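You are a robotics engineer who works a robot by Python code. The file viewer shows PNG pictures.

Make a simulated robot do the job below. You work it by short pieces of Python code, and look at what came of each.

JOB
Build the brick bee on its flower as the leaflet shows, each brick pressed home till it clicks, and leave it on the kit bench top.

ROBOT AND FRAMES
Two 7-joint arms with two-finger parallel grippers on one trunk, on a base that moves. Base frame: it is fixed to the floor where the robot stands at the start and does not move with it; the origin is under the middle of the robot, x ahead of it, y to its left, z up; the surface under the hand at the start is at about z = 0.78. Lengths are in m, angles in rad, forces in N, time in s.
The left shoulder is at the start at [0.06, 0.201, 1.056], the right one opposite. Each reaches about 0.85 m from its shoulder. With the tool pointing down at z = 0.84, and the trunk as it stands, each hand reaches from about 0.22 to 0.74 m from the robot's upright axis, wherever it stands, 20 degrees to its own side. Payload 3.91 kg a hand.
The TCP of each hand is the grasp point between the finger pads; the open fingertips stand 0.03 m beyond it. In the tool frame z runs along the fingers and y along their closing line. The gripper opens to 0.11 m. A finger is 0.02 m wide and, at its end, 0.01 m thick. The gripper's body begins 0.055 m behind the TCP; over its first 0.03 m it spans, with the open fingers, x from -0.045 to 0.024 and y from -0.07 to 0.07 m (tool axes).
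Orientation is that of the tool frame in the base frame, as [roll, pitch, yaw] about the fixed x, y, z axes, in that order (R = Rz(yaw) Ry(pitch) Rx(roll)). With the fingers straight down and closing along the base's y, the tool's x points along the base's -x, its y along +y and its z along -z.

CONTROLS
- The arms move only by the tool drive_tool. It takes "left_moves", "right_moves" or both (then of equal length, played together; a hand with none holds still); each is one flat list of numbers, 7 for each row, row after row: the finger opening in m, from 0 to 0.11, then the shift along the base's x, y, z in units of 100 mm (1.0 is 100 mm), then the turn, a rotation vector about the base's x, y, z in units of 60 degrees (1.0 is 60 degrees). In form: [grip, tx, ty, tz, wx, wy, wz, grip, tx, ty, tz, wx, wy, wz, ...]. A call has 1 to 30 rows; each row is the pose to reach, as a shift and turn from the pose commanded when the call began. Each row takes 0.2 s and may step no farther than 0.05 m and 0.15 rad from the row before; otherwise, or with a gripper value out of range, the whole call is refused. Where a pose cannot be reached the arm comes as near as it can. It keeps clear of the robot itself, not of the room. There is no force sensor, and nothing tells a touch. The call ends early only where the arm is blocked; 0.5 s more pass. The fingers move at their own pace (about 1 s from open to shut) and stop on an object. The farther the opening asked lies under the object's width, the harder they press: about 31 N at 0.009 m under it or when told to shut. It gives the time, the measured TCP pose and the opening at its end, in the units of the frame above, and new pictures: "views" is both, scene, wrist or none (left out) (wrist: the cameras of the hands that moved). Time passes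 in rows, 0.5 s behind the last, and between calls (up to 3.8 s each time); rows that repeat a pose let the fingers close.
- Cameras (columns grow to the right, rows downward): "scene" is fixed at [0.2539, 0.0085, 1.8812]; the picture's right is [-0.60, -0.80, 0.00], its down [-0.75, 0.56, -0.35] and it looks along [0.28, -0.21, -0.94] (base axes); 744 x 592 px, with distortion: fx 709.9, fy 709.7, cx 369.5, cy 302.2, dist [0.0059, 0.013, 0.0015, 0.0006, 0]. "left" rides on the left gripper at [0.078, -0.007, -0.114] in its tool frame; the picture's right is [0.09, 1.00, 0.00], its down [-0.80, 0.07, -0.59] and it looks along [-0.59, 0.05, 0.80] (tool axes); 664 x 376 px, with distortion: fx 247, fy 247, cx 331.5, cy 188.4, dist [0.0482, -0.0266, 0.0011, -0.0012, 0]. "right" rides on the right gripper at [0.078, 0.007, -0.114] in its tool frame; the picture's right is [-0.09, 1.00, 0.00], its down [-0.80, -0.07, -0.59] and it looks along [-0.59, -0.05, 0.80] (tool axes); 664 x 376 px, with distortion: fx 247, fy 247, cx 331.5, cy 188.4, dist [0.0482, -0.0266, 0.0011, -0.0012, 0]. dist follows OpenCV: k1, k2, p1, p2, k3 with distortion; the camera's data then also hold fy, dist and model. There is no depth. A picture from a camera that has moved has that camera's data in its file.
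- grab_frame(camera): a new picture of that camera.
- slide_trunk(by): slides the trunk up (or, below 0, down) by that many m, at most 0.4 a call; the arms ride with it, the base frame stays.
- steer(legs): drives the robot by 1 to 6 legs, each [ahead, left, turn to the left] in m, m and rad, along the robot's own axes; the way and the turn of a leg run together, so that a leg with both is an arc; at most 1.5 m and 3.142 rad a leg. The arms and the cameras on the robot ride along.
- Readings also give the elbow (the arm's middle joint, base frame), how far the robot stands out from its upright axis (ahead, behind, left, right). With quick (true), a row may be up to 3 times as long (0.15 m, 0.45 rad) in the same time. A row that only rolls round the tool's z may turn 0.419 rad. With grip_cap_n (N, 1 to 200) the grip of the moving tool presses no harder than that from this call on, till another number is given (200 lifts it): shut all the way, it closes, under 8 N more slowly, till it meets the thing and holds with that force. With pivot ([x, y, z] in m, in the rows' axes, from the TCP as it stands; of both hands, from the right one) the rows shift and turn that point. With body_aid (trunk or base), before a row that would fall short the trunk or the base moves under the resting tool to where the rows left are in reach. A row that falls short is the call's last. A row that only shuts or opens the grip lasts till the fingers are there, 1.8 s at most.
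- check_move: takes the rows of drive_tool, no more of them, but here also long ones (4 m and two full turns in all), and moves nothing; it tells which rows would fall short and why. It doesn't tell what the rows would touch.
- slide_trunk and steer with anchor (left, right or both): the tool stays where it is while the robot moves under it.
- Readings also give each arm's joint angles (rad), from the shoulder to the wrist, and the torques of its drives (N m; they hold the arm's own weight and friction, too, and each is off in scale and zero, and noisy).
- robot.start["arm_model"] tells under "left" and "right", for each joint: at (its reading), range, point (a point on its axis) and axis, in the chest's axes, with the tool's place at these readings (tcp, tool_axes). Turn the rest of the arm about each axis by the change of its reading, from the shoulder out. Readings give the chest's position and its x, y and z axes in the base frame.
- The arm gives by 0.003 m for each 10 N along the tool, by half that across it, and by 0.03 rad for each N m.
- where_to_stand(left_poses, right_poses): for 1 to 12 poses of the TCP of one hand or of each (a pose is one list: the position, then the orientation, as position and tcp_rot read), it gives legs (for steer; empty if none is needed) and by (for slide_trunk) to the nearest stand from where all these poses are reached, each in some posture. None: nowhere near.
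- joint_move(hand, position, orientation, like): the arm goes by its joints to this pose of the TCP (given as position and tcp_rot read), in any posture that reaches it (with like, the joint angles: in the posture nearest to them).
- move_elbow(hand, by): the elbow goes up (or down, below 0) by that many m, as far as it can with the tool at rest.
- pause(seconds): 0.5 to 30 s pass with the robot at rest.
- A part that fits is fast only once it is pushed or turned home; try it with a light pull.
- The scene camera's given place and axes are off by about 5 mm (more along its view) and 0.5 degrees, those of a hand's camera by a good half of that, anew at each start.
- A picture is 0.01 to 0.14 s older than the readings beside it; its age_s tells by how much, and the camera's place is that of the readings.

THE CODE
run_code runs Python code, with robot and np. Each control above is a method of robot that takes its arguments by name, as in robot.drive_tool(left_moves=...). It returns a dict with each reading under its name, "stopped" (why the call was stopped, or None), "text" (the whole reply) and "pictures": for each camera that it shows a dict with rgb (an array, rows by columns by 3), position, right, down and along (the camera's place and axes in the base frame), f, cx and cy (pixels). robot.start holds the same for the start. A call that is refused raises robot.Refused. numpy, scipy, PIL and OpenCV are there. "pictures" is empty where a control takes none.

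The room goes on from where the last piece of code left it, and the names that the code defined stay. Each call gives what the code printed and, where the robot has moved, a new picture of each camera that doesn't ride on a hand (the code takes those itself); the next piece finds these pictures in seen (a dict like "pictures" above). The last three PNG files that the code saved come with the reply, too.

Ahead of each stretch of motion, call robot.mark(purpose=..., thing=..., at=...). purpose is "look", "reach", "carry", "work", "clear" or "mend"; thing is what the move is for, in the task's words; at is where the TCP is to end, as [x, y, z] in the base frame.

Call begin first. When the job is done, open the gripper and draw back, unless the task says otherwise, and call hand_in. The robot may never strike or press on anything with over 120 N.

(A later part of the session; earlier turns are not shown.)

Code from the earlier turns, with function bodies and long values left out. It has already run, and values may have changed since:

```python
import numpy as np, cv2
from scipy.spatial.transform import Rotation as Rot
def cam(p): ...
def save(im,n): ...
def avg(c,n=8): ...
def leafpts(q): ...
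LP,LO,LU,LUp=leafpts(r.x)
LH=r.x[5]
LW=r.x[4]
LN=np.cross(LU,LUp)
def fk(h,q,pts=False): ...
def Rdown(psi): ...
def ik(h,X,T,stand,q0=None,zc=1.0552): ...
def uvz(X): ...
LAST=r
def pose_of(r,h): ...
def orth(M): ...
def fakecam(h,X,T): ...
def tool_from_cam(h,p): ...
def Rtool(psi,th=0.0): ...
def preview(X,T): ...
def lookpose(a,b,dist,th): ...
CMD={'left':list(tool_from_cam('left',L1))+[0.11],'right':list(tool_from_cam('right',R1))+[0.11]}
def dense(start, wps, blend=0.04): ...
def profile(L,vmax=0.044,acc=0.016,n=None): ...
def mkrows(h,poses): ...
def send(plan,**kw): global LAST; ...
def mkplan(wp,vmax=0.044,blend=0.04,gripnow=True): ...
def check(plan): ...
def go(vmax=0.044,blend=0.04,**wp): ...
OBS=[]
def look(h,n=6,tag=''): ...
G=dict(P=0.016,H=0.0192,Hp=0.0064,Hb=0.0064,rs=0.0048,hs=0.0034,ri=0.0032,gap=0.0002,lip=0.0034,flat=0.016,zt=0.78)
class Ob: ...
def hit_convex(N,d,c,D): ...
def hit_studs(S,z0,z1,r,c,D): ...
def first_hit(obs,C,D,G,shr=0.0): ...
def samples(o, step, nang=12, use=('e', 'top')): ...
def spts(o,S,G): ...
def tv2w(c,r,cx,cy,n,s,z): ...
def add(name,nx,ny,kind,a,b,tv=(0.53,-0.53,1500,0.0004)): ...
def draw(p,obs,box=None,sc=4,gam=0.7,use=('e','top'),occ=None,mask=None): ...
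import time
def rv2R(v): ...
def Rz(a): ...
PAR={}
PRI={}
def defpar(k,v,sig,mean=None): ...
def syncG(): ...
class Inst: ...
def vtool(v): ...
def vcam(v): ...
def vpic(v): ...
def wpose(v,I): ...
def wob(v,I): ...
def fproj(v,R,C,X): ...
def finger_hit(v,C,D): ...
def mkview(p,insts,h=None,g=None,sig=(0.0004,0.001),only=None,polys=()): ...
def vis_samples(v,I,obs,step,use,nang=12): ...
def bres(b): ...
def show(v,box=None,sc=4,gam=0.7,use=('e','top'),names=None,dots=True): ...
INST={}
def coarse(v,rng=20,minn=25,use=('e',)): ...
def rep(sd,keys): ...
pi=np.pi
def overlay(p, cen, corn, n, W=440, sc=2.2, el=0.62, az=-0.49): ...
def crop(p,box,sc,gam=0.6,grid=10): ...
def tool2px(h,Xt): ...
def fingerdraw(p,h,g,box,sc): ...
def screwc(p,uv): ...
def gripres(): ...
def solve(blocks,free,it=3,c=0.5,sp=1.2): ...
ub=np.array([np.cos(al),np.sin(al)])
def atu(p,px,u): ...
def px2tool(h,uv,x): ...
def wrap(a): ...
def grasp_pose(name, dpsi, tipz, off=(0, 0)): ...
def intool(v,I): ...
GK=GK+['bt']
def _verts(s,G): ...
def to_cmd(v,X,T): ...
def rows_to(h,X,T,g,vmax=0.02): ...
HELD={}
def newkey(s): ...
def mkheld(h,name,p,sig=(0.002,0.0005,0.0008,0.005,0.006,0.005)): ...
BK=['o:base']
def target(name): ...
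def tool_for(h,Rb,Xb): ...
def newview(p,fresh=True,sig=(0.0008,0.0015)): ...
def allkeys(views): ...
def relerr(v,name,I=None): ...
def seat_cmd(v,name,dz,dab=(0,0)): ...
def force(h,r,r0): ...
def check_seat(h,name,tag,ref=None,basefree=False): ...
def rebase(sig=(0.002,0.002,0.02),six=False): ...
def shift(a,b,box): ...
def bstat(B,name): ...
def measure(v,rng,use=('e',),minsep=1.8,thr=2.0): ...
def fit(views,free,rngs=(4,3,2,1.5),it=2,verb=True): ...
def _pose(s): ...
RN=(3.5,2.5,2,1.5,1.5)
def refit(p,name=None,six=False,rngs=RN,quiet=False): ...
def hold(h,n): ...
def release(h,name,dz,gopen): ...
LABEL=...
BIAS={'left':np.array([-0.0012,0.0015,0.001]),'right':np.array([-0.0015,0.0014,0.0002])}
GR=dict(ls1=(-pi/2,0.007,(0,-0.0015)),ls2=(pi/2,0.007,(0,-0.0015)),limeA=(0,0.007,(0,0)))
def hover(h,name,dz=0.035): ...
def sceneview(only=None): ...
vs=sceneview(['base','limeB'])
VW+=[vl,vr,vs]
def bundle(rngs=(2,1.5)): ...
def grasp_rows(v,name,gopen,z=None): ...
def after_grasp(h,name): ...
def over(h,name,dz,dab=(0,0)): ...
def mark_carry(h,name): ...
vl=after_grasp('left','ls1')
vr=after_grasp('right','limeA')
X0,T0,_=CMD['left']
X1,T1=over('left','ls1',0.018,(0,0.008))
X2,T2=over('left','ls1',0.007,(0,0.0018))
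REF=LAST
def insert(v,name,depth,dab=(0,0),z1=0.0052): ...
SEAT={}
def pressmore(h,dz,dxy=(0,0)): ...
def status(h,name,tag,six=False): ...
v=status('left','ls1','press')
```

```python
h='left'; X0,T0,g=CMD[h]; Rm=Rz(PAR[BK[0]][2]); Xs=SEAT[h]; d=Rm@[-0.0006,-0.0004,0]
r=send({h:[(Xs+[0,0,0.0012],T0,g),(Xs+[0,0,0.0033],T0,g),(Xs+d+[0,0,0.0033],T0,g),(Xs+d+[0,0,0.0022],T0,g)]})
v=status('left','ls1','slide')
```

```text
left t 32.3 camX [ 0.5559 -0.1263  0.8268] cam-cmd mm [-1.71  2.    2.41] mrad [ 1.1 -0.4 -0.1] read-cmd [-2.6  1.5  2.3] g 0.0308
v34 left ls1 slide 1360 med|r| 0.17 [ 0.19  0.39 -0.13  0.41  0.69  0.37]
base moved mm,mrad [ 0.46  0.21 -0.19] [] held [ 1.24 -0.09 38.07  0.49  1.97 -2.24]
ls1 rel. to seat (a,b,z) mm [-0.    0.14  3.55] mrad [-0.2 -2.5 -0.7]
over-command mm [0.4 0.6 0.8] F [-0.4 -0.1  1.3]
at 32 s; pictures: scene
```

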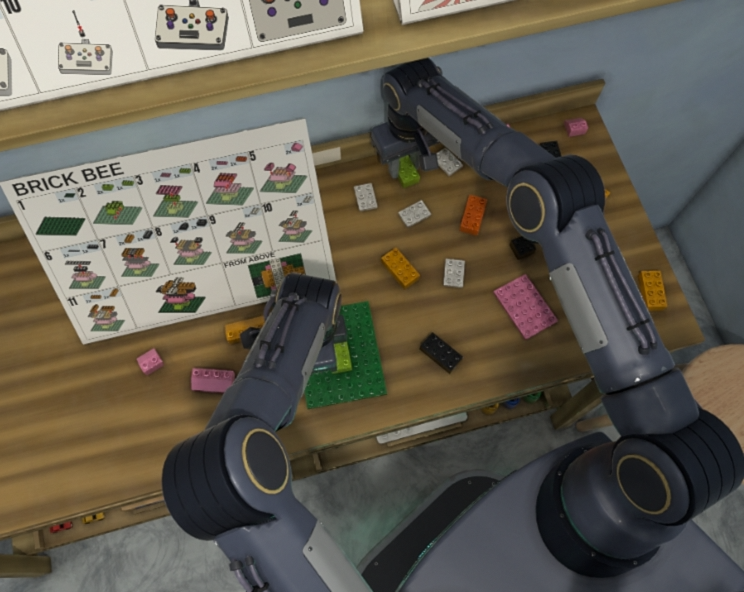

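```python
pressmore('left',0.0062); v=status('left','ls1','press')
```

```text
left t 33.3 camX [ 0.5568 -0.1246  0.8236] cam-cmd mm [-0.83  3.66  5.41] mrad [ 5.2 -0.4 -0.3] read-cmd [-1.9  1.9  6.9] g 0.0308
v35 left ls1 press 1356 med|r| 0.18 [-0.79 -1.33  0.39 -0.74  0.72  0.27]
base moved mm,mrad [0.03 0.11 1.74] [] held [ 1.26 -0.07 38.06  0.58  2.13 -2.53]
ls1 rel. to seat (a,b,z) mm [-0.02  0.04  0.89] mrad [ 2.6 -1.1 -2.4]
over-command mm [0.3 0.5 4.3] F [-0.8  2.6  9.4]
at 33 s; pictures: scene
```

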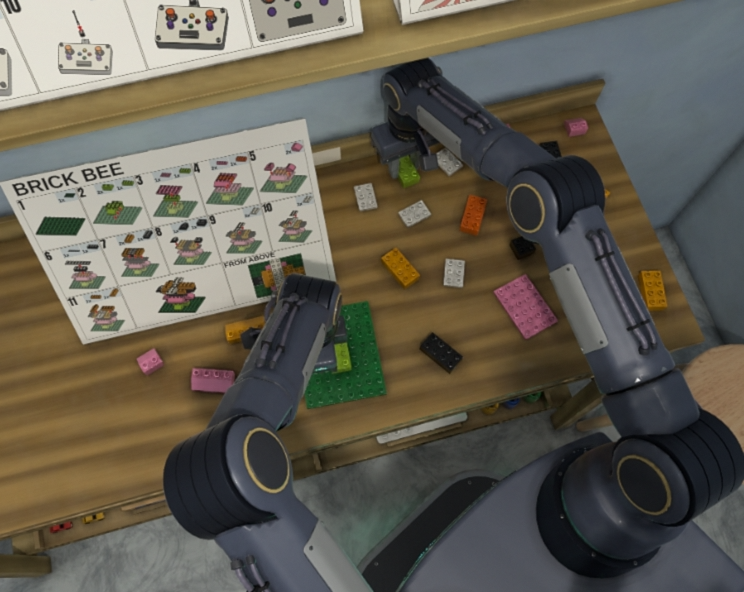

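```python
pressmore('left',0.003); v=status('left','ls1','press2')
```

```text
left t 33.7 camX [ 0.5569 -0.1236  0.8218] cam-cmd mm [-0.67  4.7   6.6 ] mrad [ 6.1  1.6 -1.8] read-cmd [-2.2  0.6  7.4] g 0.0308
v36 left ls1 press2 1018 med|r| 0.50 [-0.4  -0.2   1.37 -1.31 -0.66 -0.01]
base moved mm,mrad [-0.12  0.72  2.3 ] [] held [ 1.28 -0.05 38.1   0.58  2.84 -2.73]
ls1 rel. to seat (a,b,z) mm [0.02 1.66 0.03] mrad [ 3.3 -0.4 -6.3]
over-command mm [0.8 2.7 6.5] F [-1.5  3.  14. ]
at 34 s; pictures: scene
```

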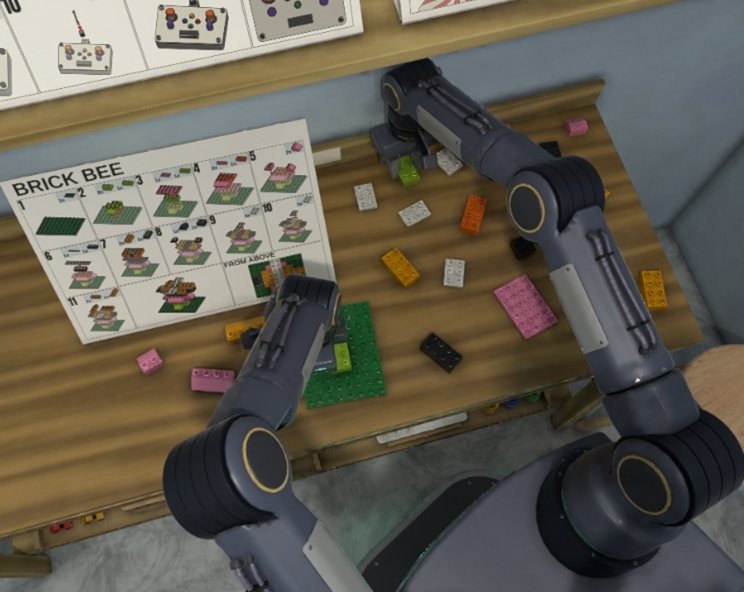

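```python
def score(B):
    s=0
    for b in B:
        if b['I'].mode!='held': r=bres(b); s+=(b['w']**2*np.exp(-0.5*(r/0.35)**2)).sum()
    return s
def medres(B): return np.median(np.abs(np.concatenate([bres(b) for b in B if b['I'].mode!='held']+[[0.2]])))
def rfit(w,fr,rngs=RN,lim=0.25):
    init={k:PAR[k].copy() for k in fr}; best=None
    g0=w['cmd'][0]+BIAS[w['h']]-w['X']; g0[2]=0; g0=np.clip(g0,-0.003,0.003)
    starts=[0.6*g0,np.zeros(3)]+[np.array(a)*0.0018 for a in((1,0,0),(-1,0,0),(0,1,0),(0,-1,0),(0,0,1),(0,0,-1))]
    for i,s in enumerate(starts):
        for k in fr: PAR[k][:]=init[k]
        PAR[w['key']][:3]=s; sd,B=fit([w],fr,rngs,verb=False); sc=score(B); m=medres(B)
        if best is None or sc>best[0]: best=(sc,m,{k:PAR[k].copy() for k in fr},sd,B)
        if best[1]<lim: break
    for k in fr: PAR[k][:]=best[2][k]
    print(w['key'],w['h'],w.get('tag'),'score %.0f med %.2f starts %d'%(best[0],best[1],i+1),(PAR[w['key']]*1e3).round(1)); w['med']=best[1]
    return best[3],best[4]
def refit(p,name=None,six=False,rngs=RN):
    old=PAR[BK[0]].copy(); rebase(six=six); w=newview(p,sig=(0.001,0.0012)); h=w['h']
    fr=[w['key'],BK[0]]+([HELD[h].key] if h in HELD else [])
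    sd,B=rfit(w,fr,rngs); w['B']=B; print('  base moved',((PAR[BK[0]][:3]-old[:3])*1e3).round(2),(PAR[BK[0]][3:]*1e3).round(2),'held',(PAR[HELD[h].key]*1e3).round(2).tolist() if h in HELD else '')
    if name: w['err']=relerr(w,name)
    return w
def look(h,n=6,tag=''):
    ps=[robot.grab_frame(camera=h)['pictures'][h] for i in range(n)]
    p=dict(ps[-1]); p['f32']=np.mean([q['rgb'].astype(np.float32) for q in ps],0); p['rgb']=p['f32'].round().astype(np.uint8); p['h']=h; p['tag']=tag; p['t']=LAST['t']
    if h!='scene':
        p['X'],p['T']=tool_from_cam(h,p); p['g']=LAST[h+'_gripper_width']; p['cmd']=[np.copy(a) for a in CMD[h]]; p['read']=pose_of(LAST,h)
    OBS.append(p); return p
def after_grasp(h,name):
    p=look(h,tag=name+' held'); v=mkheld(h,name,p); sd,B=rfit(v,[v['key'],HELD[h].key]); print('  g',p['g'],'held',(PAR[HELD[h].key]*1e3).round(2).tolist(),'true-cmd',((vtool(v)[0]-CMD[h][0])*1e3).round(2))
    BIAS[h]=0.5*BIAS[h]+0.5*(vtool(v)[0]-CMD[h][0]); return v
PAR[BK[0]][:]-=np.array([-0.12,0.72,2.3])*1e-3
v=refit(OBS[-1],'ls1')
save(show(v,(130,60,530,230),4.4),'b.png')
```

```text
v37 left ls1 press2 score 597 med 0.19 starts 1 [-1.  -2.3  1.1 -1.   0.   0.3]
  base moved [-0.11  0.15 -1.28] [] held [1.26, -0.05, 38.09, 0.57, 3.22, -2.93]
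ls1 rel. to seat (a,b,z) mm [ 0.    0.04 -0.21] mrad [ 3.6  0.3 -2.2]
at 34 s; pictures: b.png
```

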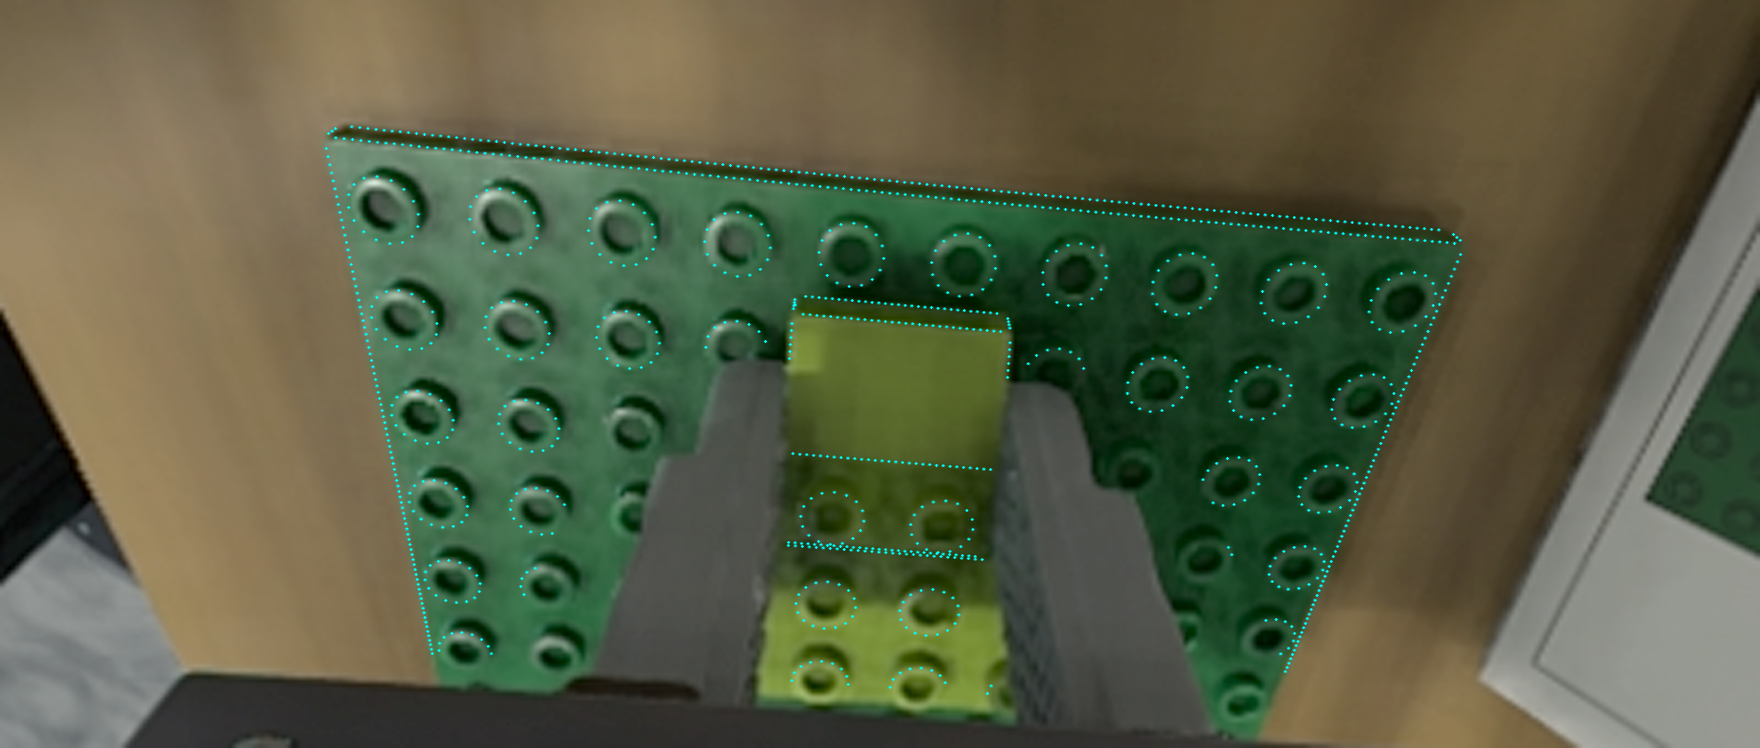

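```python
def pull(v,name,up=0.0024):
    h=v['h']; X0,T0,g=CMD[h]; zs=SEAT[h][2]; z0=vtool(v)[0][2]
    n=max(2,int(np.ceil((zs+up-X0[2])/0.005))); send({h:[(np.r_[X0[:2],z],T0,g) for z in np.linspace(X0[2],zs+up,n+1)[1:]]})
    w=refit(look(h,tag=name+' pull'),name,six=True); w['rise']=vtool(w)[0][2]-z0; print('  tool rose mm %.2f'%(w['rise']*1e3)); return w
VW.append(v); w=pull(v,'ls1')
```

```text
v38 left ls1 pull score 571 med 0.18 starts 1 [-0.4 -0.8  0.3 -0.4 -0.2  0.1]
  base moved [-0.08 -1.09  1.09] [ 2.49 -1.16 -2.01] held [1.26, -0.02, 38.08, 0.54, 3.42, -3.04]
ls1 rel. to seat (a,b,z) mm [ 0.03 -0.03 -0.3 ] mrad [-1.1  1.4 -2.2]
  tool rose mm 2.40
at 35 s; pictures: scene
```

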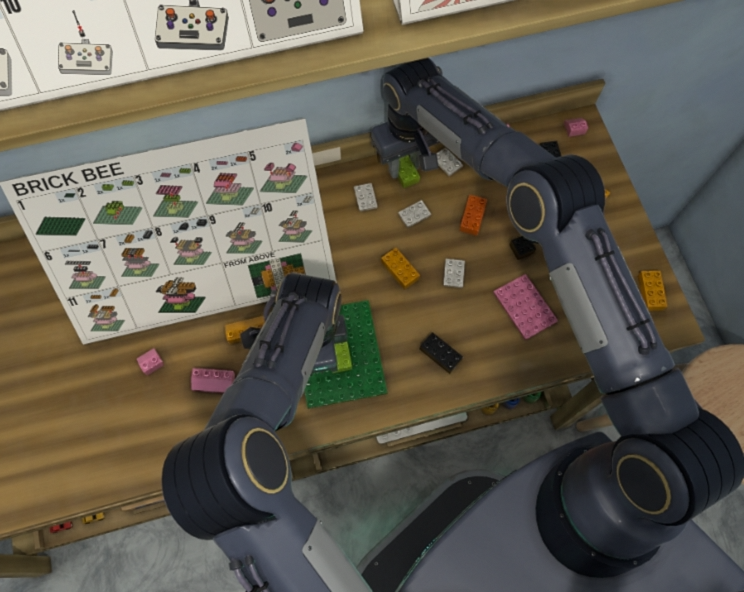

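```python
def go_hover(h,name,gopen,up=0.03,dz=0.035,via=()):
    X0,T0,g=CMD[h]; X,T=hover(h,name,dz); zt=max(X0[2]+up,X[2]+0.004)
    robot.mark(purpose='reach',thing=LABEL[name],at=grasp_pose(name,*GR[name])[0].round(3).tolist())
    go(**{h:[(np.r_[X0[:2],X0[2]+up],T0,g)]+[(a,b,gopen) for a,b in via]+[(np.r_[X[:2],X[2]+0.3*(zt-X[2])+0.004],T,gopen),(X,T,gopen)]},blend=0.02)
    return see_pick(h,name)
def see_pick(h,name):
    p=look(h,tag=name+' hover'); rebase(); w=newview(p,sig=(0.001,0.0012)); k=INST[name].key; old=PAR[k].copy(); PRI[k]=(old.copy(),np.array([0.0006,0.0006,0.01]))
    rfit(w,[w['key'],k,BK[0]]); X,T=grasp_pose(name,*GR[name]); Xc,Tc=to_cmd(w,X,T)
    print('  ',name,'moved',((PAR[k]-old)*1e3).round(1),'to go',((Xc-CMD[h][0])*1e3).round(1),(Rot.from_matrix(Tc@CMD[h][1].T).as_rotvec()*1e3).round(1)); return w
release('left','ls1',0.0024,0.046)
vl=go_hover('left','ls2',0.048)
save(show(vl,(130,0,530,230),3),'a.png')
```

```text
v39 left ls2 hover score 304 med 0.17 starts 1 [-0.2 -1.7  0.3 -0.2  0.4  0.1]
   ls2 moved [-0.1  0.1  0.1] to go [ -0.   -0.7 -35.1] [ 0.1 -2.3 -5.2]
at 38 s; pictures: scene, a.png
```

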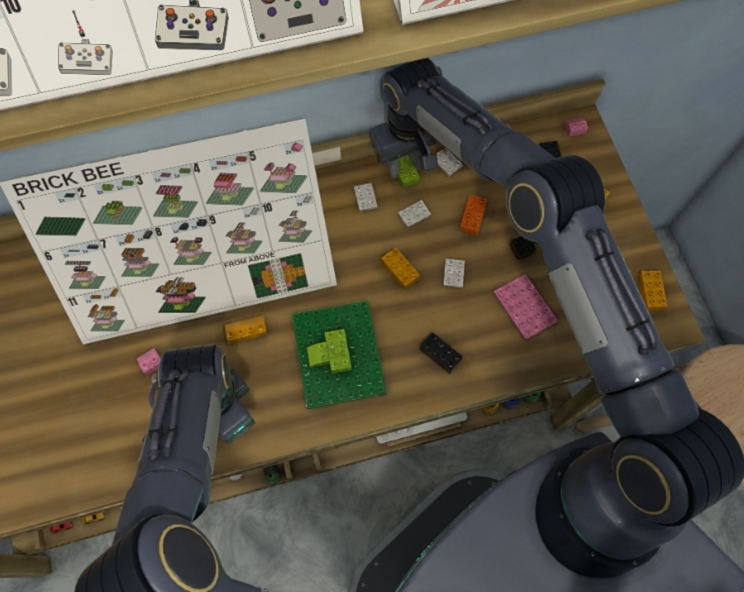

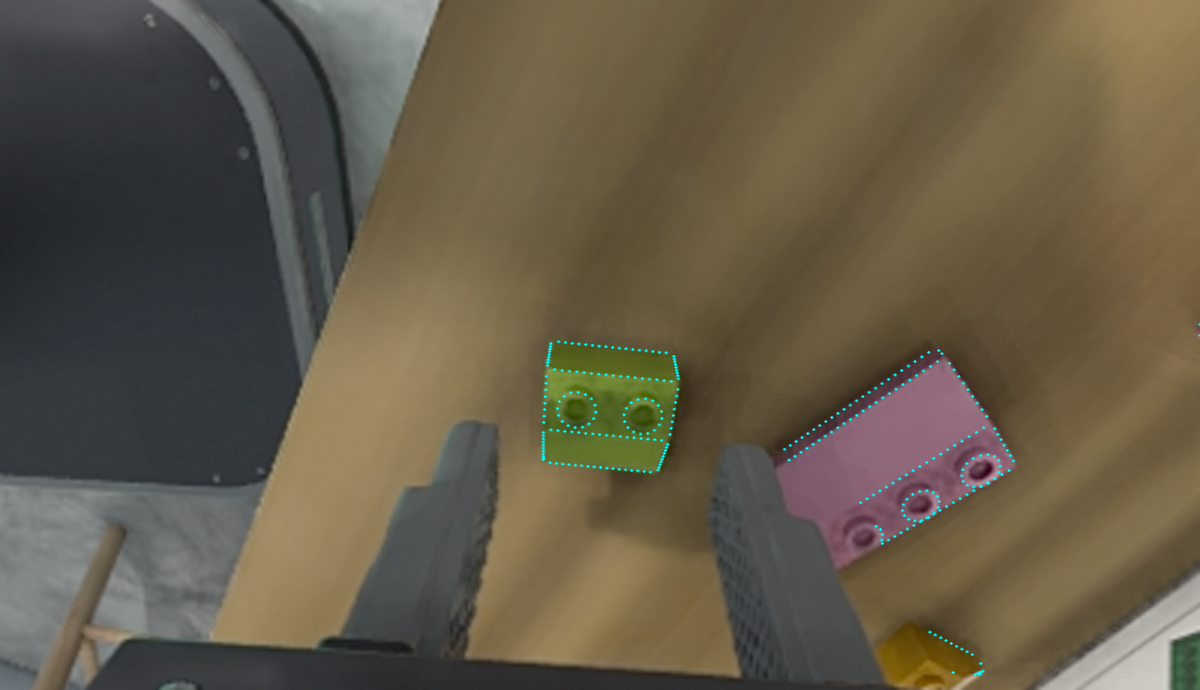

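```python
def grasp(v,name,gopen):
    h=v['h']; send({h:grasp_rows(v,name,gopen)}); w=after_grasp(h,name); return w
def carry(h,name,dab=(0,0),zc=None,dz=0.007,via=(),hi=0.03,far=2.5,vmax=0.044):
    global REF
    X0,T0,g=CMD[h]; X2,T2=over(h,name,dz,dab); X1,T1=over(h,name,hi,np.array(dab)*far); zc=zc or max(X1[2],X0[2]+0.04)
    mark_carry(h,name)
    go(**{h:[(np.r_[X0[:2],X0[2]+min(0.05,zc-X0[2])],T0,g)]+[(a,b,g) for a,b in via]+[(np.r_[X1[:2],zc],T1,g),(X2,T2,g)]},blend=0.018,vmax=vmax); REF=LAST
    v=refit(look(h,tag=name+' over'),name); print('  true-cmd',((vtool(v)[0]-CMD[h][0])*1e3).round(2)); return v
VW.append(vl)
vl=grasp(vl,'ls2',0.046); assert 0.028<LAST['left_gripper_width']<0.033
v=carry('left','ls2',(0,-0.002),hi=0.04)
save(show(v,(130,0,530,230),4.4),'b.png')
```

```text
v40 left ls2 held score 204 med 0.22 starts 1 [-0.1 -0.1  0.1  0.1  0.6  0.4]
  g 0.0304 held [-1.45, -0.12, 37.49, -0.01, 6.49, -0.15] true-cmd [-2.57  2.28  2.3 ]
v41 left ls2 over score 902 med 0.21 starts 1 [-0.2 -1.4  0.9 -0.7  0.1 -0.3]
  base moved [ 1.03  0.32 -0.42] [] held [-1.41, -0.12, 37.45, 0.05, 4.02, -0.2]
ls2 rel. to seat (a,b,z) mm [-0.14 -2.99  6.61] mrad [0.7 2.9 3.2]
  true-cmd [-1.74  1.34  1.47]
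at 43 s; pictures: scene, b.png
```

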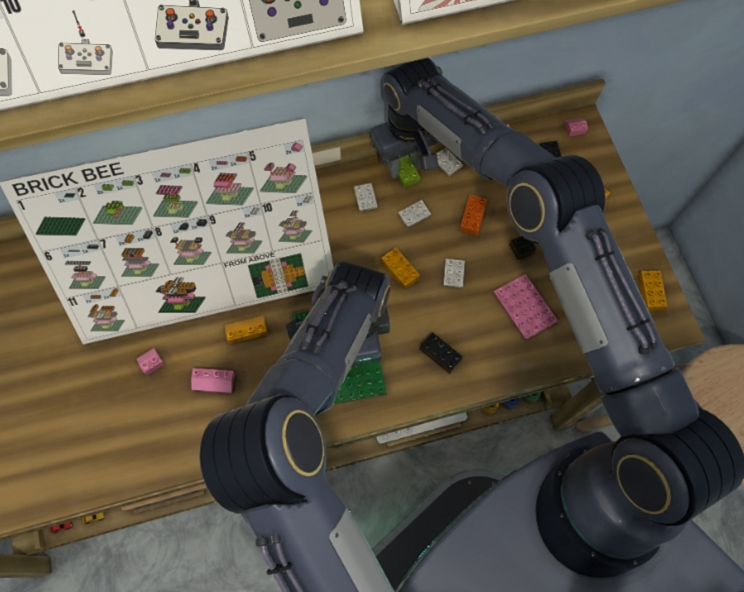

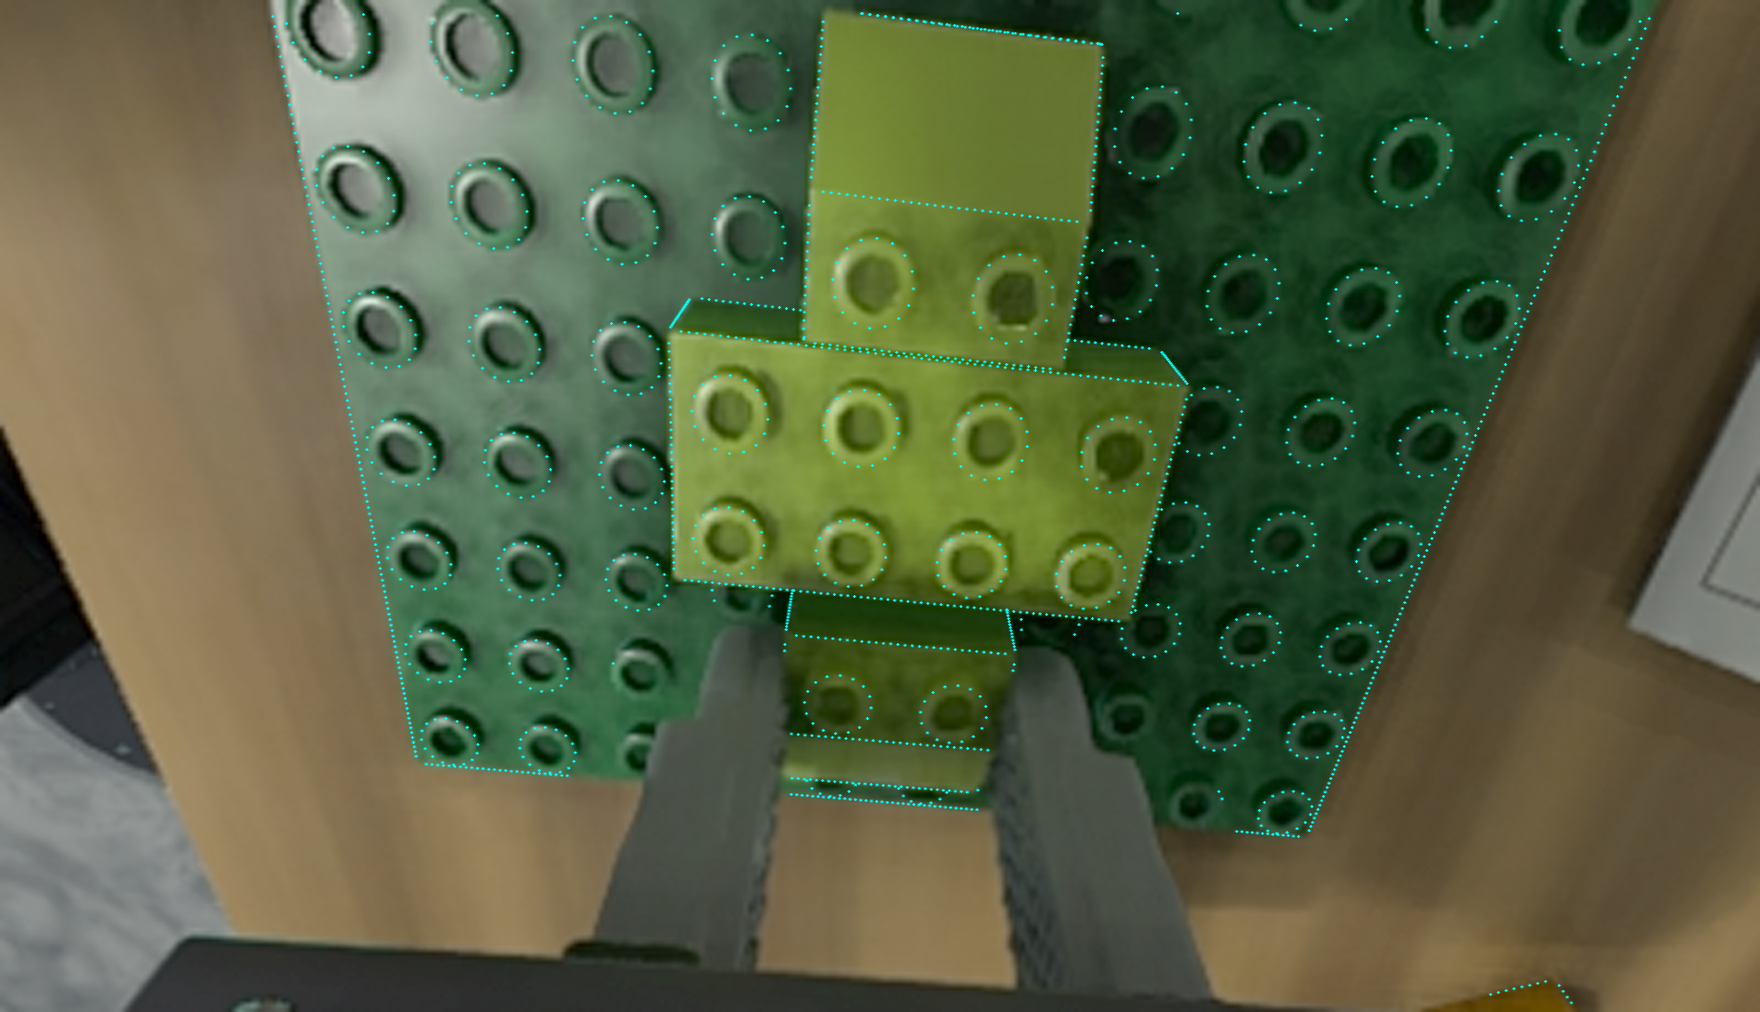

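```python
def touch(v,name,dab=(0,0),zend=0.0024):
    h=v['h']; Xs,Tc=seat_cmd(v,name,0.0,dab); X0,_,g=CMD[h]; SEAT[h]=Xs.copy()
    robot.mark(purpose='work',thing='press home '+LABEL[name],at=tool_for(h,*target(name))[0].round(3).tolist())
    zs=[min(0.0055,X0[2]-Xs[2]),0.0043,0.0033,zend]
    send({h:[(Xs+[0,0,z],Tc,g) for z in zs]}); return status(h,name,'touch')
VW.append(v); v=touch(v,'ls2',(0,-0.0001))
```

```text
v42 left ls2 touch score 875 med 0.22 starts 1 [ 0.4 -0.8  0.3  0.2  1.2 -0. ]
  base moved [-0.11  0.5  -0.95] [] held [-1.43, -0.12, 37.42, 0.1, 2.89, -0.32]
ls2 rel. to seat (a,b,z) mm [-0.14 -0.67  4.37] mrad [-1.4 -4.8 -4.5]
over-command mm [-0.2 -0.5  1.5] F [-0.8  0.5  4.6]
at 44 s; pictures: scene
```

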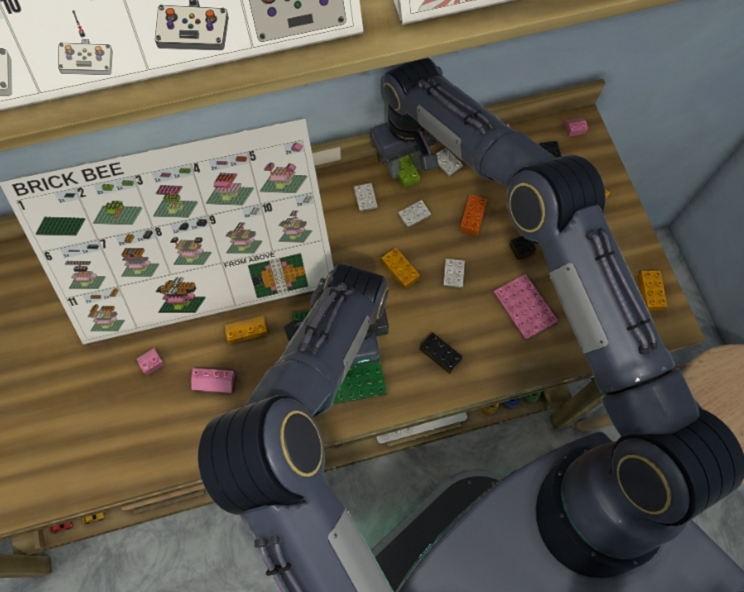

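```python
def slide(v,name,gain=1.0,lift=0.0012):
    h=v['h']; X0,T0,g=CMD[h]; e=v['err'][0]; d=-gain*Rz(PAR[BK[0]][2])@[e[0],e[1],0]
    yaw=v['err'][1][2]; T1=Rz(-yaw*(abs(yaw)>0.005))@T0
    SEAT[h]=SEAT[h]+d
    send({h:[(X0+[0,0,lift]+0.3*d,T1,g),(X0+d+[0,0,lift],T1,g),(X0+d,T1,g)]}); return status(h,name,'slide')
v=slide(v,'ls2')
```

```text
v43 left ls2 slide score 855 med 0.21 starts 1 [-0.7 -1.5 -0.2 -0.9  0.8 -0.5]
  base moved [ 0.73 -0.19  0.07] [] held [-1.45, -0.12, 37.4, 0.15, 2.48, -0.41]
ls2 rel. to seat (a,b,z) mm [-0.13  0.09  3.68] mrad [-1.8 -5.  -4.1]
over-command mm [ 0.5 -0.6  0.8] F [-0.4  0.1  1.9]
at 44 s; pictures: scene
```

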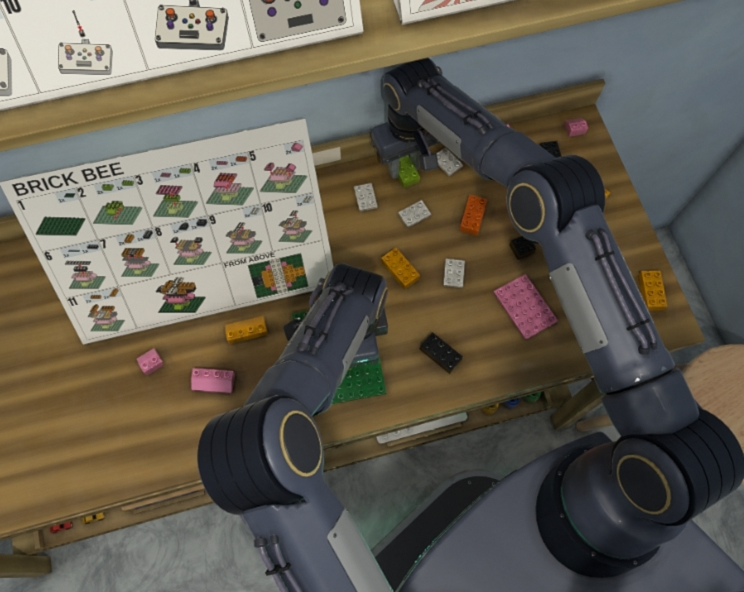

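```python
def press(v,name,depth):
    h=v['h']; pressmore(h,CMD[h][0][2]-(SEAT[h][2]-depth)); return status(h,name,'pressed')
def seated(v,tol=0.0005): e,rv=v['err']; return abs(e[2])<tol and np.hypot(e[0],e[1])<0.0005
v=press(v,'ls2',0.0075)
if seated(v): w=pull(v,'ls2')
```

```text
v44 left ls2 pressed score 855 med 0.22 starts 1 [ 0.2 -0.4  0.2 -0.3  1.  -0.1]
  base moved [-0.35 -0.06  1.06] [] held [-1.45, -0.12, 37.4, 0.19, 2.45, -0.41]
ls2 rel. to seat (a,b,z) mm [-0.12  0.1   0.28] mrad [-0.3 -6.5 -4.2]
over-command mm [ 0.1 -0.7  7.3] F [-1.4  1.3 18.2]
v45 left ls2 pull score 863 med 0.22 starts 1 [-0.5 -0.7 -0.5  0.3  0.1 -0.6]
  base moved [-0.56  0.27 -0.28] [ 1.44 -2.54 -1.89] held [-1.45, -0.12, 37.39, 0.2, 2.6, -0.34]
ls2 rel. to seat (a,b,z) mm [-0.12  0.08  0.25] mrad [-2.  -2.2 -4.4]
  tool rose mm 1.46
at 46 s; pictures: scene
```

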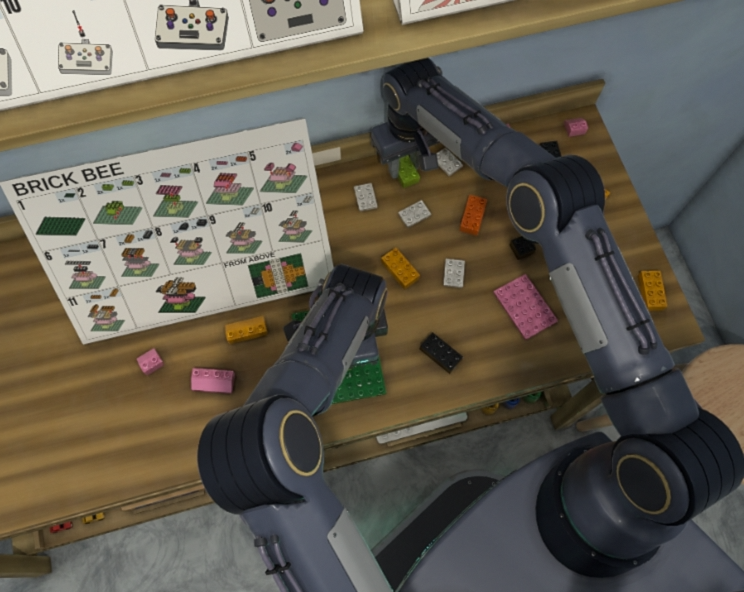

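```python
def boxpts(x0,x1,y0,y1,z0,z1,s=0.006):
    a=[np.linspace(u,v,max(2,int(np.ceil((v-u)/s))+1)) for u,v in((x0,x1),(y0,y1),(z0,z1))]
    Q=np.stack(np.meshgrid(*a,indexing='ij'),-1); m=np.ones(Q.shape[:3],bool); m[1:-1,1:-1,1:-1]=False; return Q[m]
_an=np.linspace(0,2*pi,24,endpoint=False)
HULL=np.vstack([boxpts(-.024,.024,-.054,.054,-.125,-.055,.012),boxpts(-.046,-.024,-.025,.025,-.125,-.075,.012),boxpts(.06,.102,-.03,.03,-.145,-.10,.012)]+[np.c_[.046*np.cos(_an),.046*np.sin(_an),np.full(24,z)] for z in np.arange(-.25,-.12,.02)])
def fingpts(g):
    A=np.vstack([boxpts(-.01,.01,g/2,g/2+.01,.01,.03,.004),boxpts(-.011,.011,g/2,g/2+.0155,-.04,.011,.006),boxpts(-.015,.015,g/2-.005,g/2+.017,-.06,-.04,.008)])
    return np.vstack([A,A*[1,-1,1]])
LSH=np.array([0.004,-0.006,0.0])
def obstacles(skip=()):
    O={}
    bk=np.r_[np.cos(-0.40),np.sin(-0.40),0]; Nb=-LN*[1,1,-1]; top=LO+LSH+LUp*LH
    O['leaflet']=(np.array([LN,LU,-LU,Nb]),np.array([LN@(LO+LSH),LU@(LO+LSH)+LW/2,-LU@(LO+LSH)+LW/2,Nb@top]))
    O['wall']=(np.array([[-ub[0],-ub[1],0]]),np.array([-0.927])); O['upstand']=(np.array([[-ub[0],-ub[1],0],[0,0,1]]),np.array([-0.911,0.842]))
    O['bench']=(np.array([[0,0,1.]]),np.array([G['zt']]))
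    for n,I in INST.items():
        if n in skip: continue
        R,X=I.pose(); N,d=I.ob.planes(dict(G,bt=0,bb=0)); d=d.copy(); d[N[:,2]>0.99]+=G['hs']; Nw=N@R.T; O[n]=(Nw,d+Nw@X)
    return O
def clear(plan,skip=(),lim=0.012,held=None):
    O=obstacles(skip); out={}; allp={}
    for h,ps in plan.items():
        ps=[tuple(CMD[h])]+list(ps); allp[h]=[]
        for i in range(1,len(ps)):
            for f in(0.33,0.67,1):
                X=ps[i-1][0]+f*(ps[i][0]-ps[i-1][0])+BIAS[h]; T=rv2R(f*Rot.from_matrix(ps[i][1]@ps[i-1][1].T).as_rotvec())@ps[i-1][1]
                hd=h in HELD; g=LAST[h+'_gripper_width'] if hd else max(ps[i][2],0.0)
                parts={'hull':HULL,'fing':fingpts(g)}
                if hd:
                    I=HELD[h]; R,x=I.pose(); o=I.ob; parts['held']=boxpts(-o.nx*.008+.0002,o.nx*.008-.0002,-o.ny*.008+.0002,o.ny*.008-.0002,0,0.006,0.004)@R.T+x
                for pn,Q in parts.items():
                    W=Q@T.T+X
                    if pn=='hull' and f==1: allp[h].append(W)
                    for on,(N,d) in O.items():
                        c=(W@N.T-d).max(1).min()
                        if c<lim and c<out.get((h,pn,on),(9,))[0]: out[(h,pn,on)]=(c,i,len(ps)-1)
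    print('  near:',{f'{k[0][0]}:{k[1]}-{k[2]}':f'{c*1e3:.1f}@{i}/{n}' for k,(c,i,n) in out.items()})
    from scipy.spatial.distance import cdist
    for h in('left','right'):
        if h not in allp: allp[h]=[HULL@CMD[h][1].T+CMD[h][0]]*len(next(iter(allp.values())))
    print('  hands gap %.3f'%min(cdist(a,b).min() for a,b in zip(allp['left'],allp['right'])))
    return out
def both(pl,pr,dl=0,dr=0):
    pl=hold('left',dl)+pl; pr=hold('right',dr)+pr; n=max(len(pl),len(pr)); return {'left':pl+[pl[-1]]*(n-len(pl)),'right':pr+[pr[-1]]*(n-len(pr))}
def hover_rows(h,name,gopen,up=0.03,dz=0.035,via=()):
    X0,T0,g=CMD[h]; X,T=hover(h,name,dz); zt=max(X0[2]+up,X[2]+0.004)
    return mkplan({h:[(np.r_[X0[:2],X0[2]+up],T0,g)]+[(a,b,gopen) for a,b in via]+[(np.r_[X[:2],max(X[2]+0.5*(zt-X[2]),X[2]+0.008)],T,gopen),(X,T,gopen)]},blend=0.02)[h]
def carry_rows(h,name,dab=(0,0),dz=0.007,via=(),hi=0.03,far=2.5,lift=0.045):
    X0,T0,g=CMD[h]; X2,T2=over(h,name,dz,dab); X1,T1=over(h,name,hi,np.array(dab)*far); zc=max(X1[2],X0[2]+lift)
    vs=[(np.r_[a[0],a[1],a[2] if len(a)>2 else zc],rv2R(f*Rot.from_matrix(T1@T0.T).as_rotvec())@T0 if np.isscalar(f) else f,g) for a,f in via]
    return mkplan({h:[(X0+[0,0,lift],T0,g)]+vs+[(np.r_[X1[:2],zc],T1,g),(X2,T2,g)]},blend=0.02)[h]
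def see_over(h,name):
    global REF
    REF=LAST; v=refit(look(h,tag=name+' over'),name); print('  true-cmd',((vtool(v)[0]-CMD[h][0])*1e3).round(2)); return v
GR.update(p4L=(-pi/2,0.007,(0,-0.004)),pinkP=(0,0.001,(0,0)),orange=(0,0.007,(0,0)))
VW.append(v); bundle()
```

```text
bundle 17 12
{'P': 16.0, 'H': 19.2, 'Hp': 6.4, 'Hb': 6.24, 'rs': 4.57, 'hs': 3.83, 'ri': 2.94, 'gap': 0.19, 'lip': 6.66, 'flat': 15.91, 'zt': 778.29, 'bt': 0.41}
he:left [ 4.19 -2.14 -1.92 -3.35 -1.37 -9.02] +- [0.22 0.16 0.29 0.65 0.82 0.95]
he:right [ 2.44  0.03 -3.66 -5.17  0.27 -3.98] +- [0.2  0.13 0.28 0.61 0.81 0.86]
base#59 [ 543.44 -153.89 -441.55    1.44   -2.54   -1.89] +-
at 46 s; pictures: none, as the robot has not moved
```

```python
release('left','ls2',0.002,0.046)
plan=both(hover_rows('left','p4L',0.082,up=0.035),carry_rows('right','limeA',via=[((0.63,-0.335),0.6)],hi=0.025),dr=3)
print(len(plan['left'])); clear(plan); c=check(plan)
```

```text
16
  near: {'l:fing-base': '8.5@1/16', 'l:fing-limeB': '4.0@1/16', 'l:fing-ls2': '7.1@1/16', 'r:fing-bench': '7.5@1/16', 'r:held-bench': '0.7@1/16', 'r:held-limeB': '3.2@16/16', 'r:held-ls1': '3.2@16/16', 'r:held-ls2': '3.2@16/16', 'r:fing-limeB': '10.0@16/16', 'r:fing-ls1': '10.0@16/16', 'r:fing-ls2': '10.0@16/16'}
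  hands gap 0.089
every row is in reach
at 47 s; pictures: scene
```

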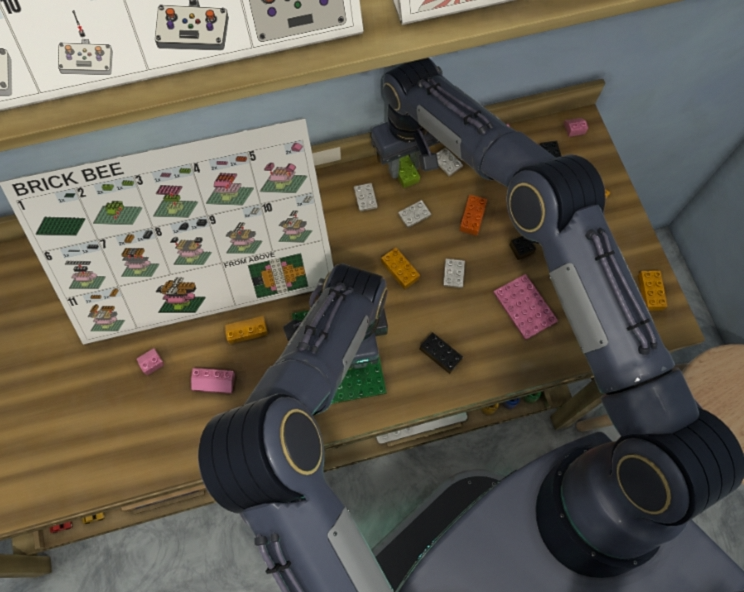

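```python
mark_carry('right','limeA'); send(plan)
v=see_over('right','limeA')
save(show(v,(130,0,530,230),3.5),'b.png')
```

```text
v46 right limeA over score 1311 med 0.18 starts 1 [ 0.2  0.6 -0.3  0.6  0.7 -0.1]
  base moved [ 1.16 -0.34  0.09] [] held [-0.53, -0.21, 36.73, 0.21, 0.85, 1.61]
limeA rel. to seat (a,b,z) mm [-2.16  0.28  7.84] mrad [-4.8 -3.9  6.5]
  true-cmd [-2.41  2.05  0.43]
at 51 s; pictures: scene, b.png
```

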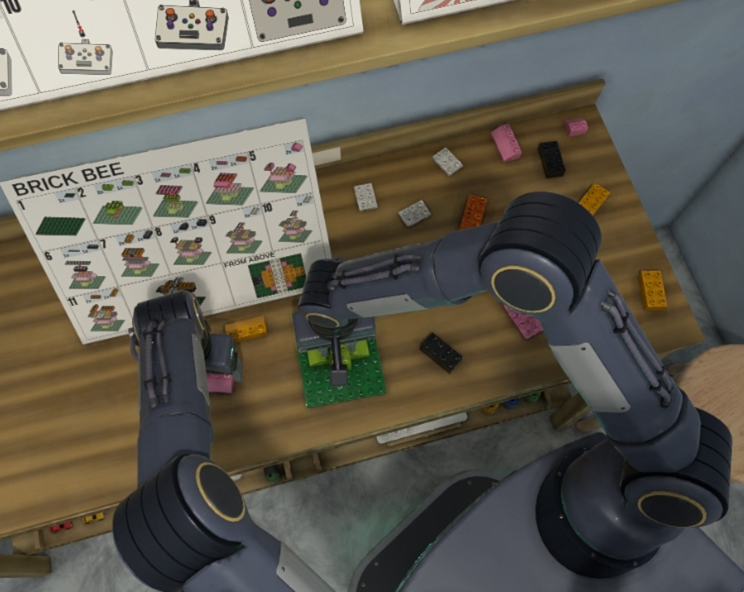

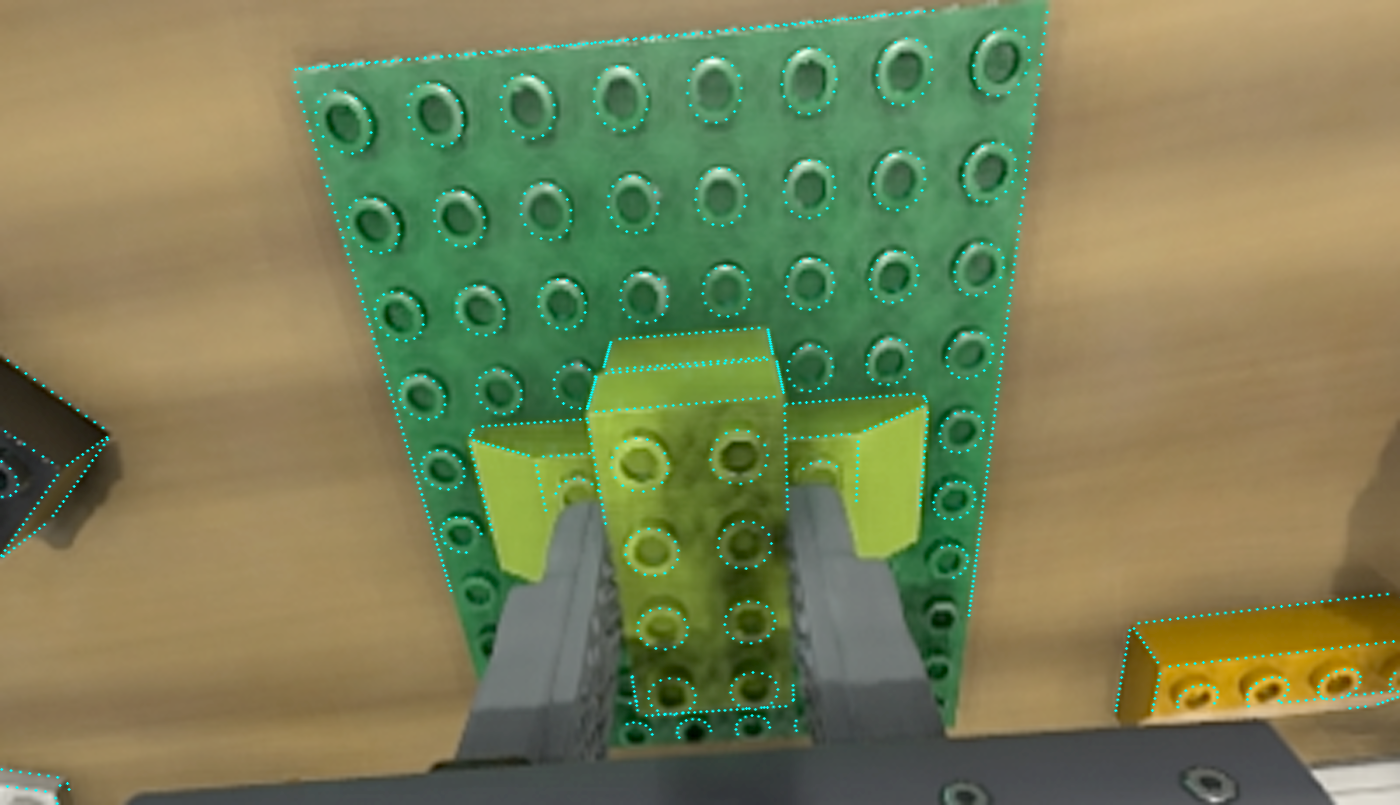

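```python
VW.append(v); LAST=robot.pause(seconds=0.5); print(LAST['t'])
v=see_over('right','limeA')
```

```text
51.9
v47 right limeA over score 1286 med 0.18 starts 1 [ 1.7 -0.8 -0.  -0.8 -0.1  0.3]
  base moved [ 0.03  0.08 -0.  ] [] held [-0.53, -0.22, 36.67, 0.58, -0.21, 1.81]
limeA rel. to seat (a,b,z) mm [-1.72  0.01  7.14] mrad [-5.5 -4.2  6.1]
  true-cmd [-2.06  1.7  -0.33]
at 52 s; pictures: scene
```

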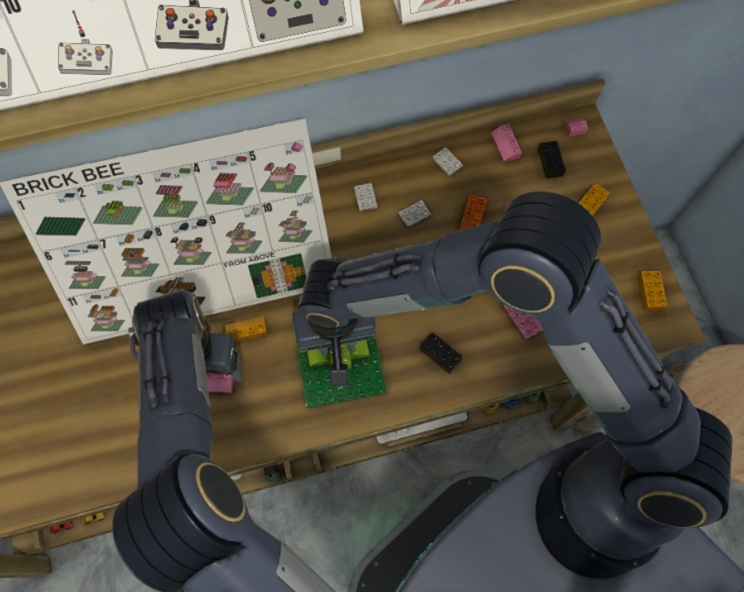

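```python
def touch(v,name,dab=(0,0),zend=0.0027):
    h=v['h']; Xs,Tc=seat_cmd(v,name,0.0,dab); X0,_,g=CMD[h]; SEAT[h]=Xs.copy()
    robot.mark(purpose='work',thing='press home '+LABEL[name],at=tool_for(h,*target(name))[0].round(3).tolist())
    z0=X0[2]-Xs[2]; zs=[max(0.0058,z0-0.001),0.0054,0.0048,0.0041,0.0034,zend]
    send({h:[(Xs+[0,0,z],Tc,g) for z in zs]}); return status(h,name,'touch')
def soften(ps):
    X,T,g=ps[-1]; Xp=ps[-2][0]; d=Xp-X; n=np.linalg.norm(d); d=d/n
    return ps[:-1]+[(X+d*min(0.002,n/2),T,g),(X+d*0.0007,T,g),(X+d*0.0002,T,g),(X,T,g)]
def captured(v): e,rv=v['err']; return np.hypot(e[0],e[1])<0.00035 and abs(rv[2])<0.008 and e[2]<0.0039
v=touch(v,'limeA',(-0.0002,0.0001))
```

```text
v48 right limeA touch score 1287 med 0.19 starts 1 [ 0.7  0.3 -1.4  0.1  0.1  0.6]
  base moved [-0.32  0.16 -3.  ] [] held [-0.46, -0.22, 36.6, 1.05, -0.23, 1.75]
limeA rel. to seat (a,b,z) mm [0.18 0.19 3.85] mrad [ 2.  -5.9  0.2]
over-command mm [-0.4  0.8  1.1] F [ 0.  -0.2  1.6]
at 53 s; pictures: scene
```

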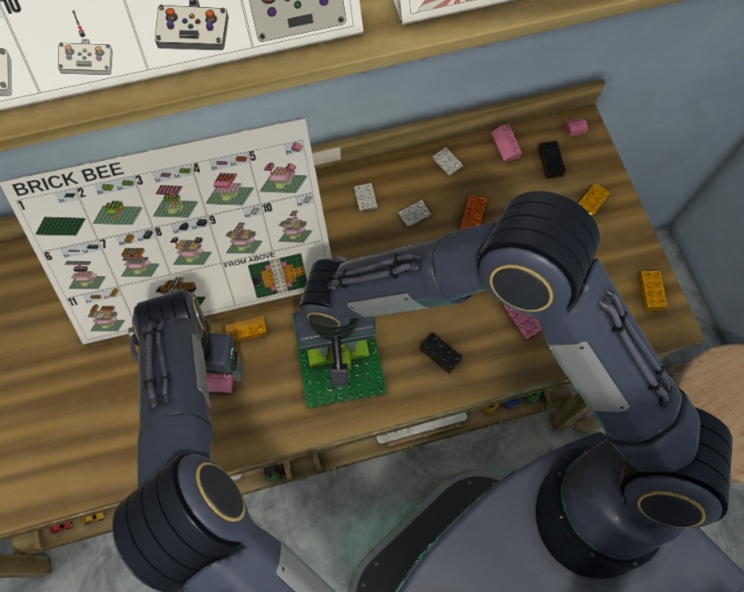

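```python
v=press(v,'limeA',0.0115)
if seated(v): w=pull(v,'limeA')
```

```text
v49 right limeA pressed score 1271 med 0.18 starts 1 [-0.4  0.4 -0.7 -0.   0.  -0.4]
  base moved [-0.01  0.01  0.24] [] held [-0.47, -0.24, 36.57, 1.24, 0.19, 1.98]
limeA rel. to seat (a,b,z) mm [0.18 0.19 0.23] mrad [ 1.1 -5.2  0.1]
over-command mm [-0.4  0.8 11.6] F [-5.5 -3.7 29.1]
v50 right limeA pull score 1289 med 0.17 starts 1 [ 0.9 -0.3 -1.4 -0.4 -0.2 -0.3]
  base moved [ 0.24 -0.47 -0.41] [1.98 0.72 5.15] held [-0.45, -0.24, 36.57, 1.61, 0.56, 1.98]
limeA rel. to seat (a,b,z) mm [0.11 0.12 0.32] mrad [ 2.2 -8.2  0.2]
  tool rose mm 2.06
at 56 s; pictures: scene
```

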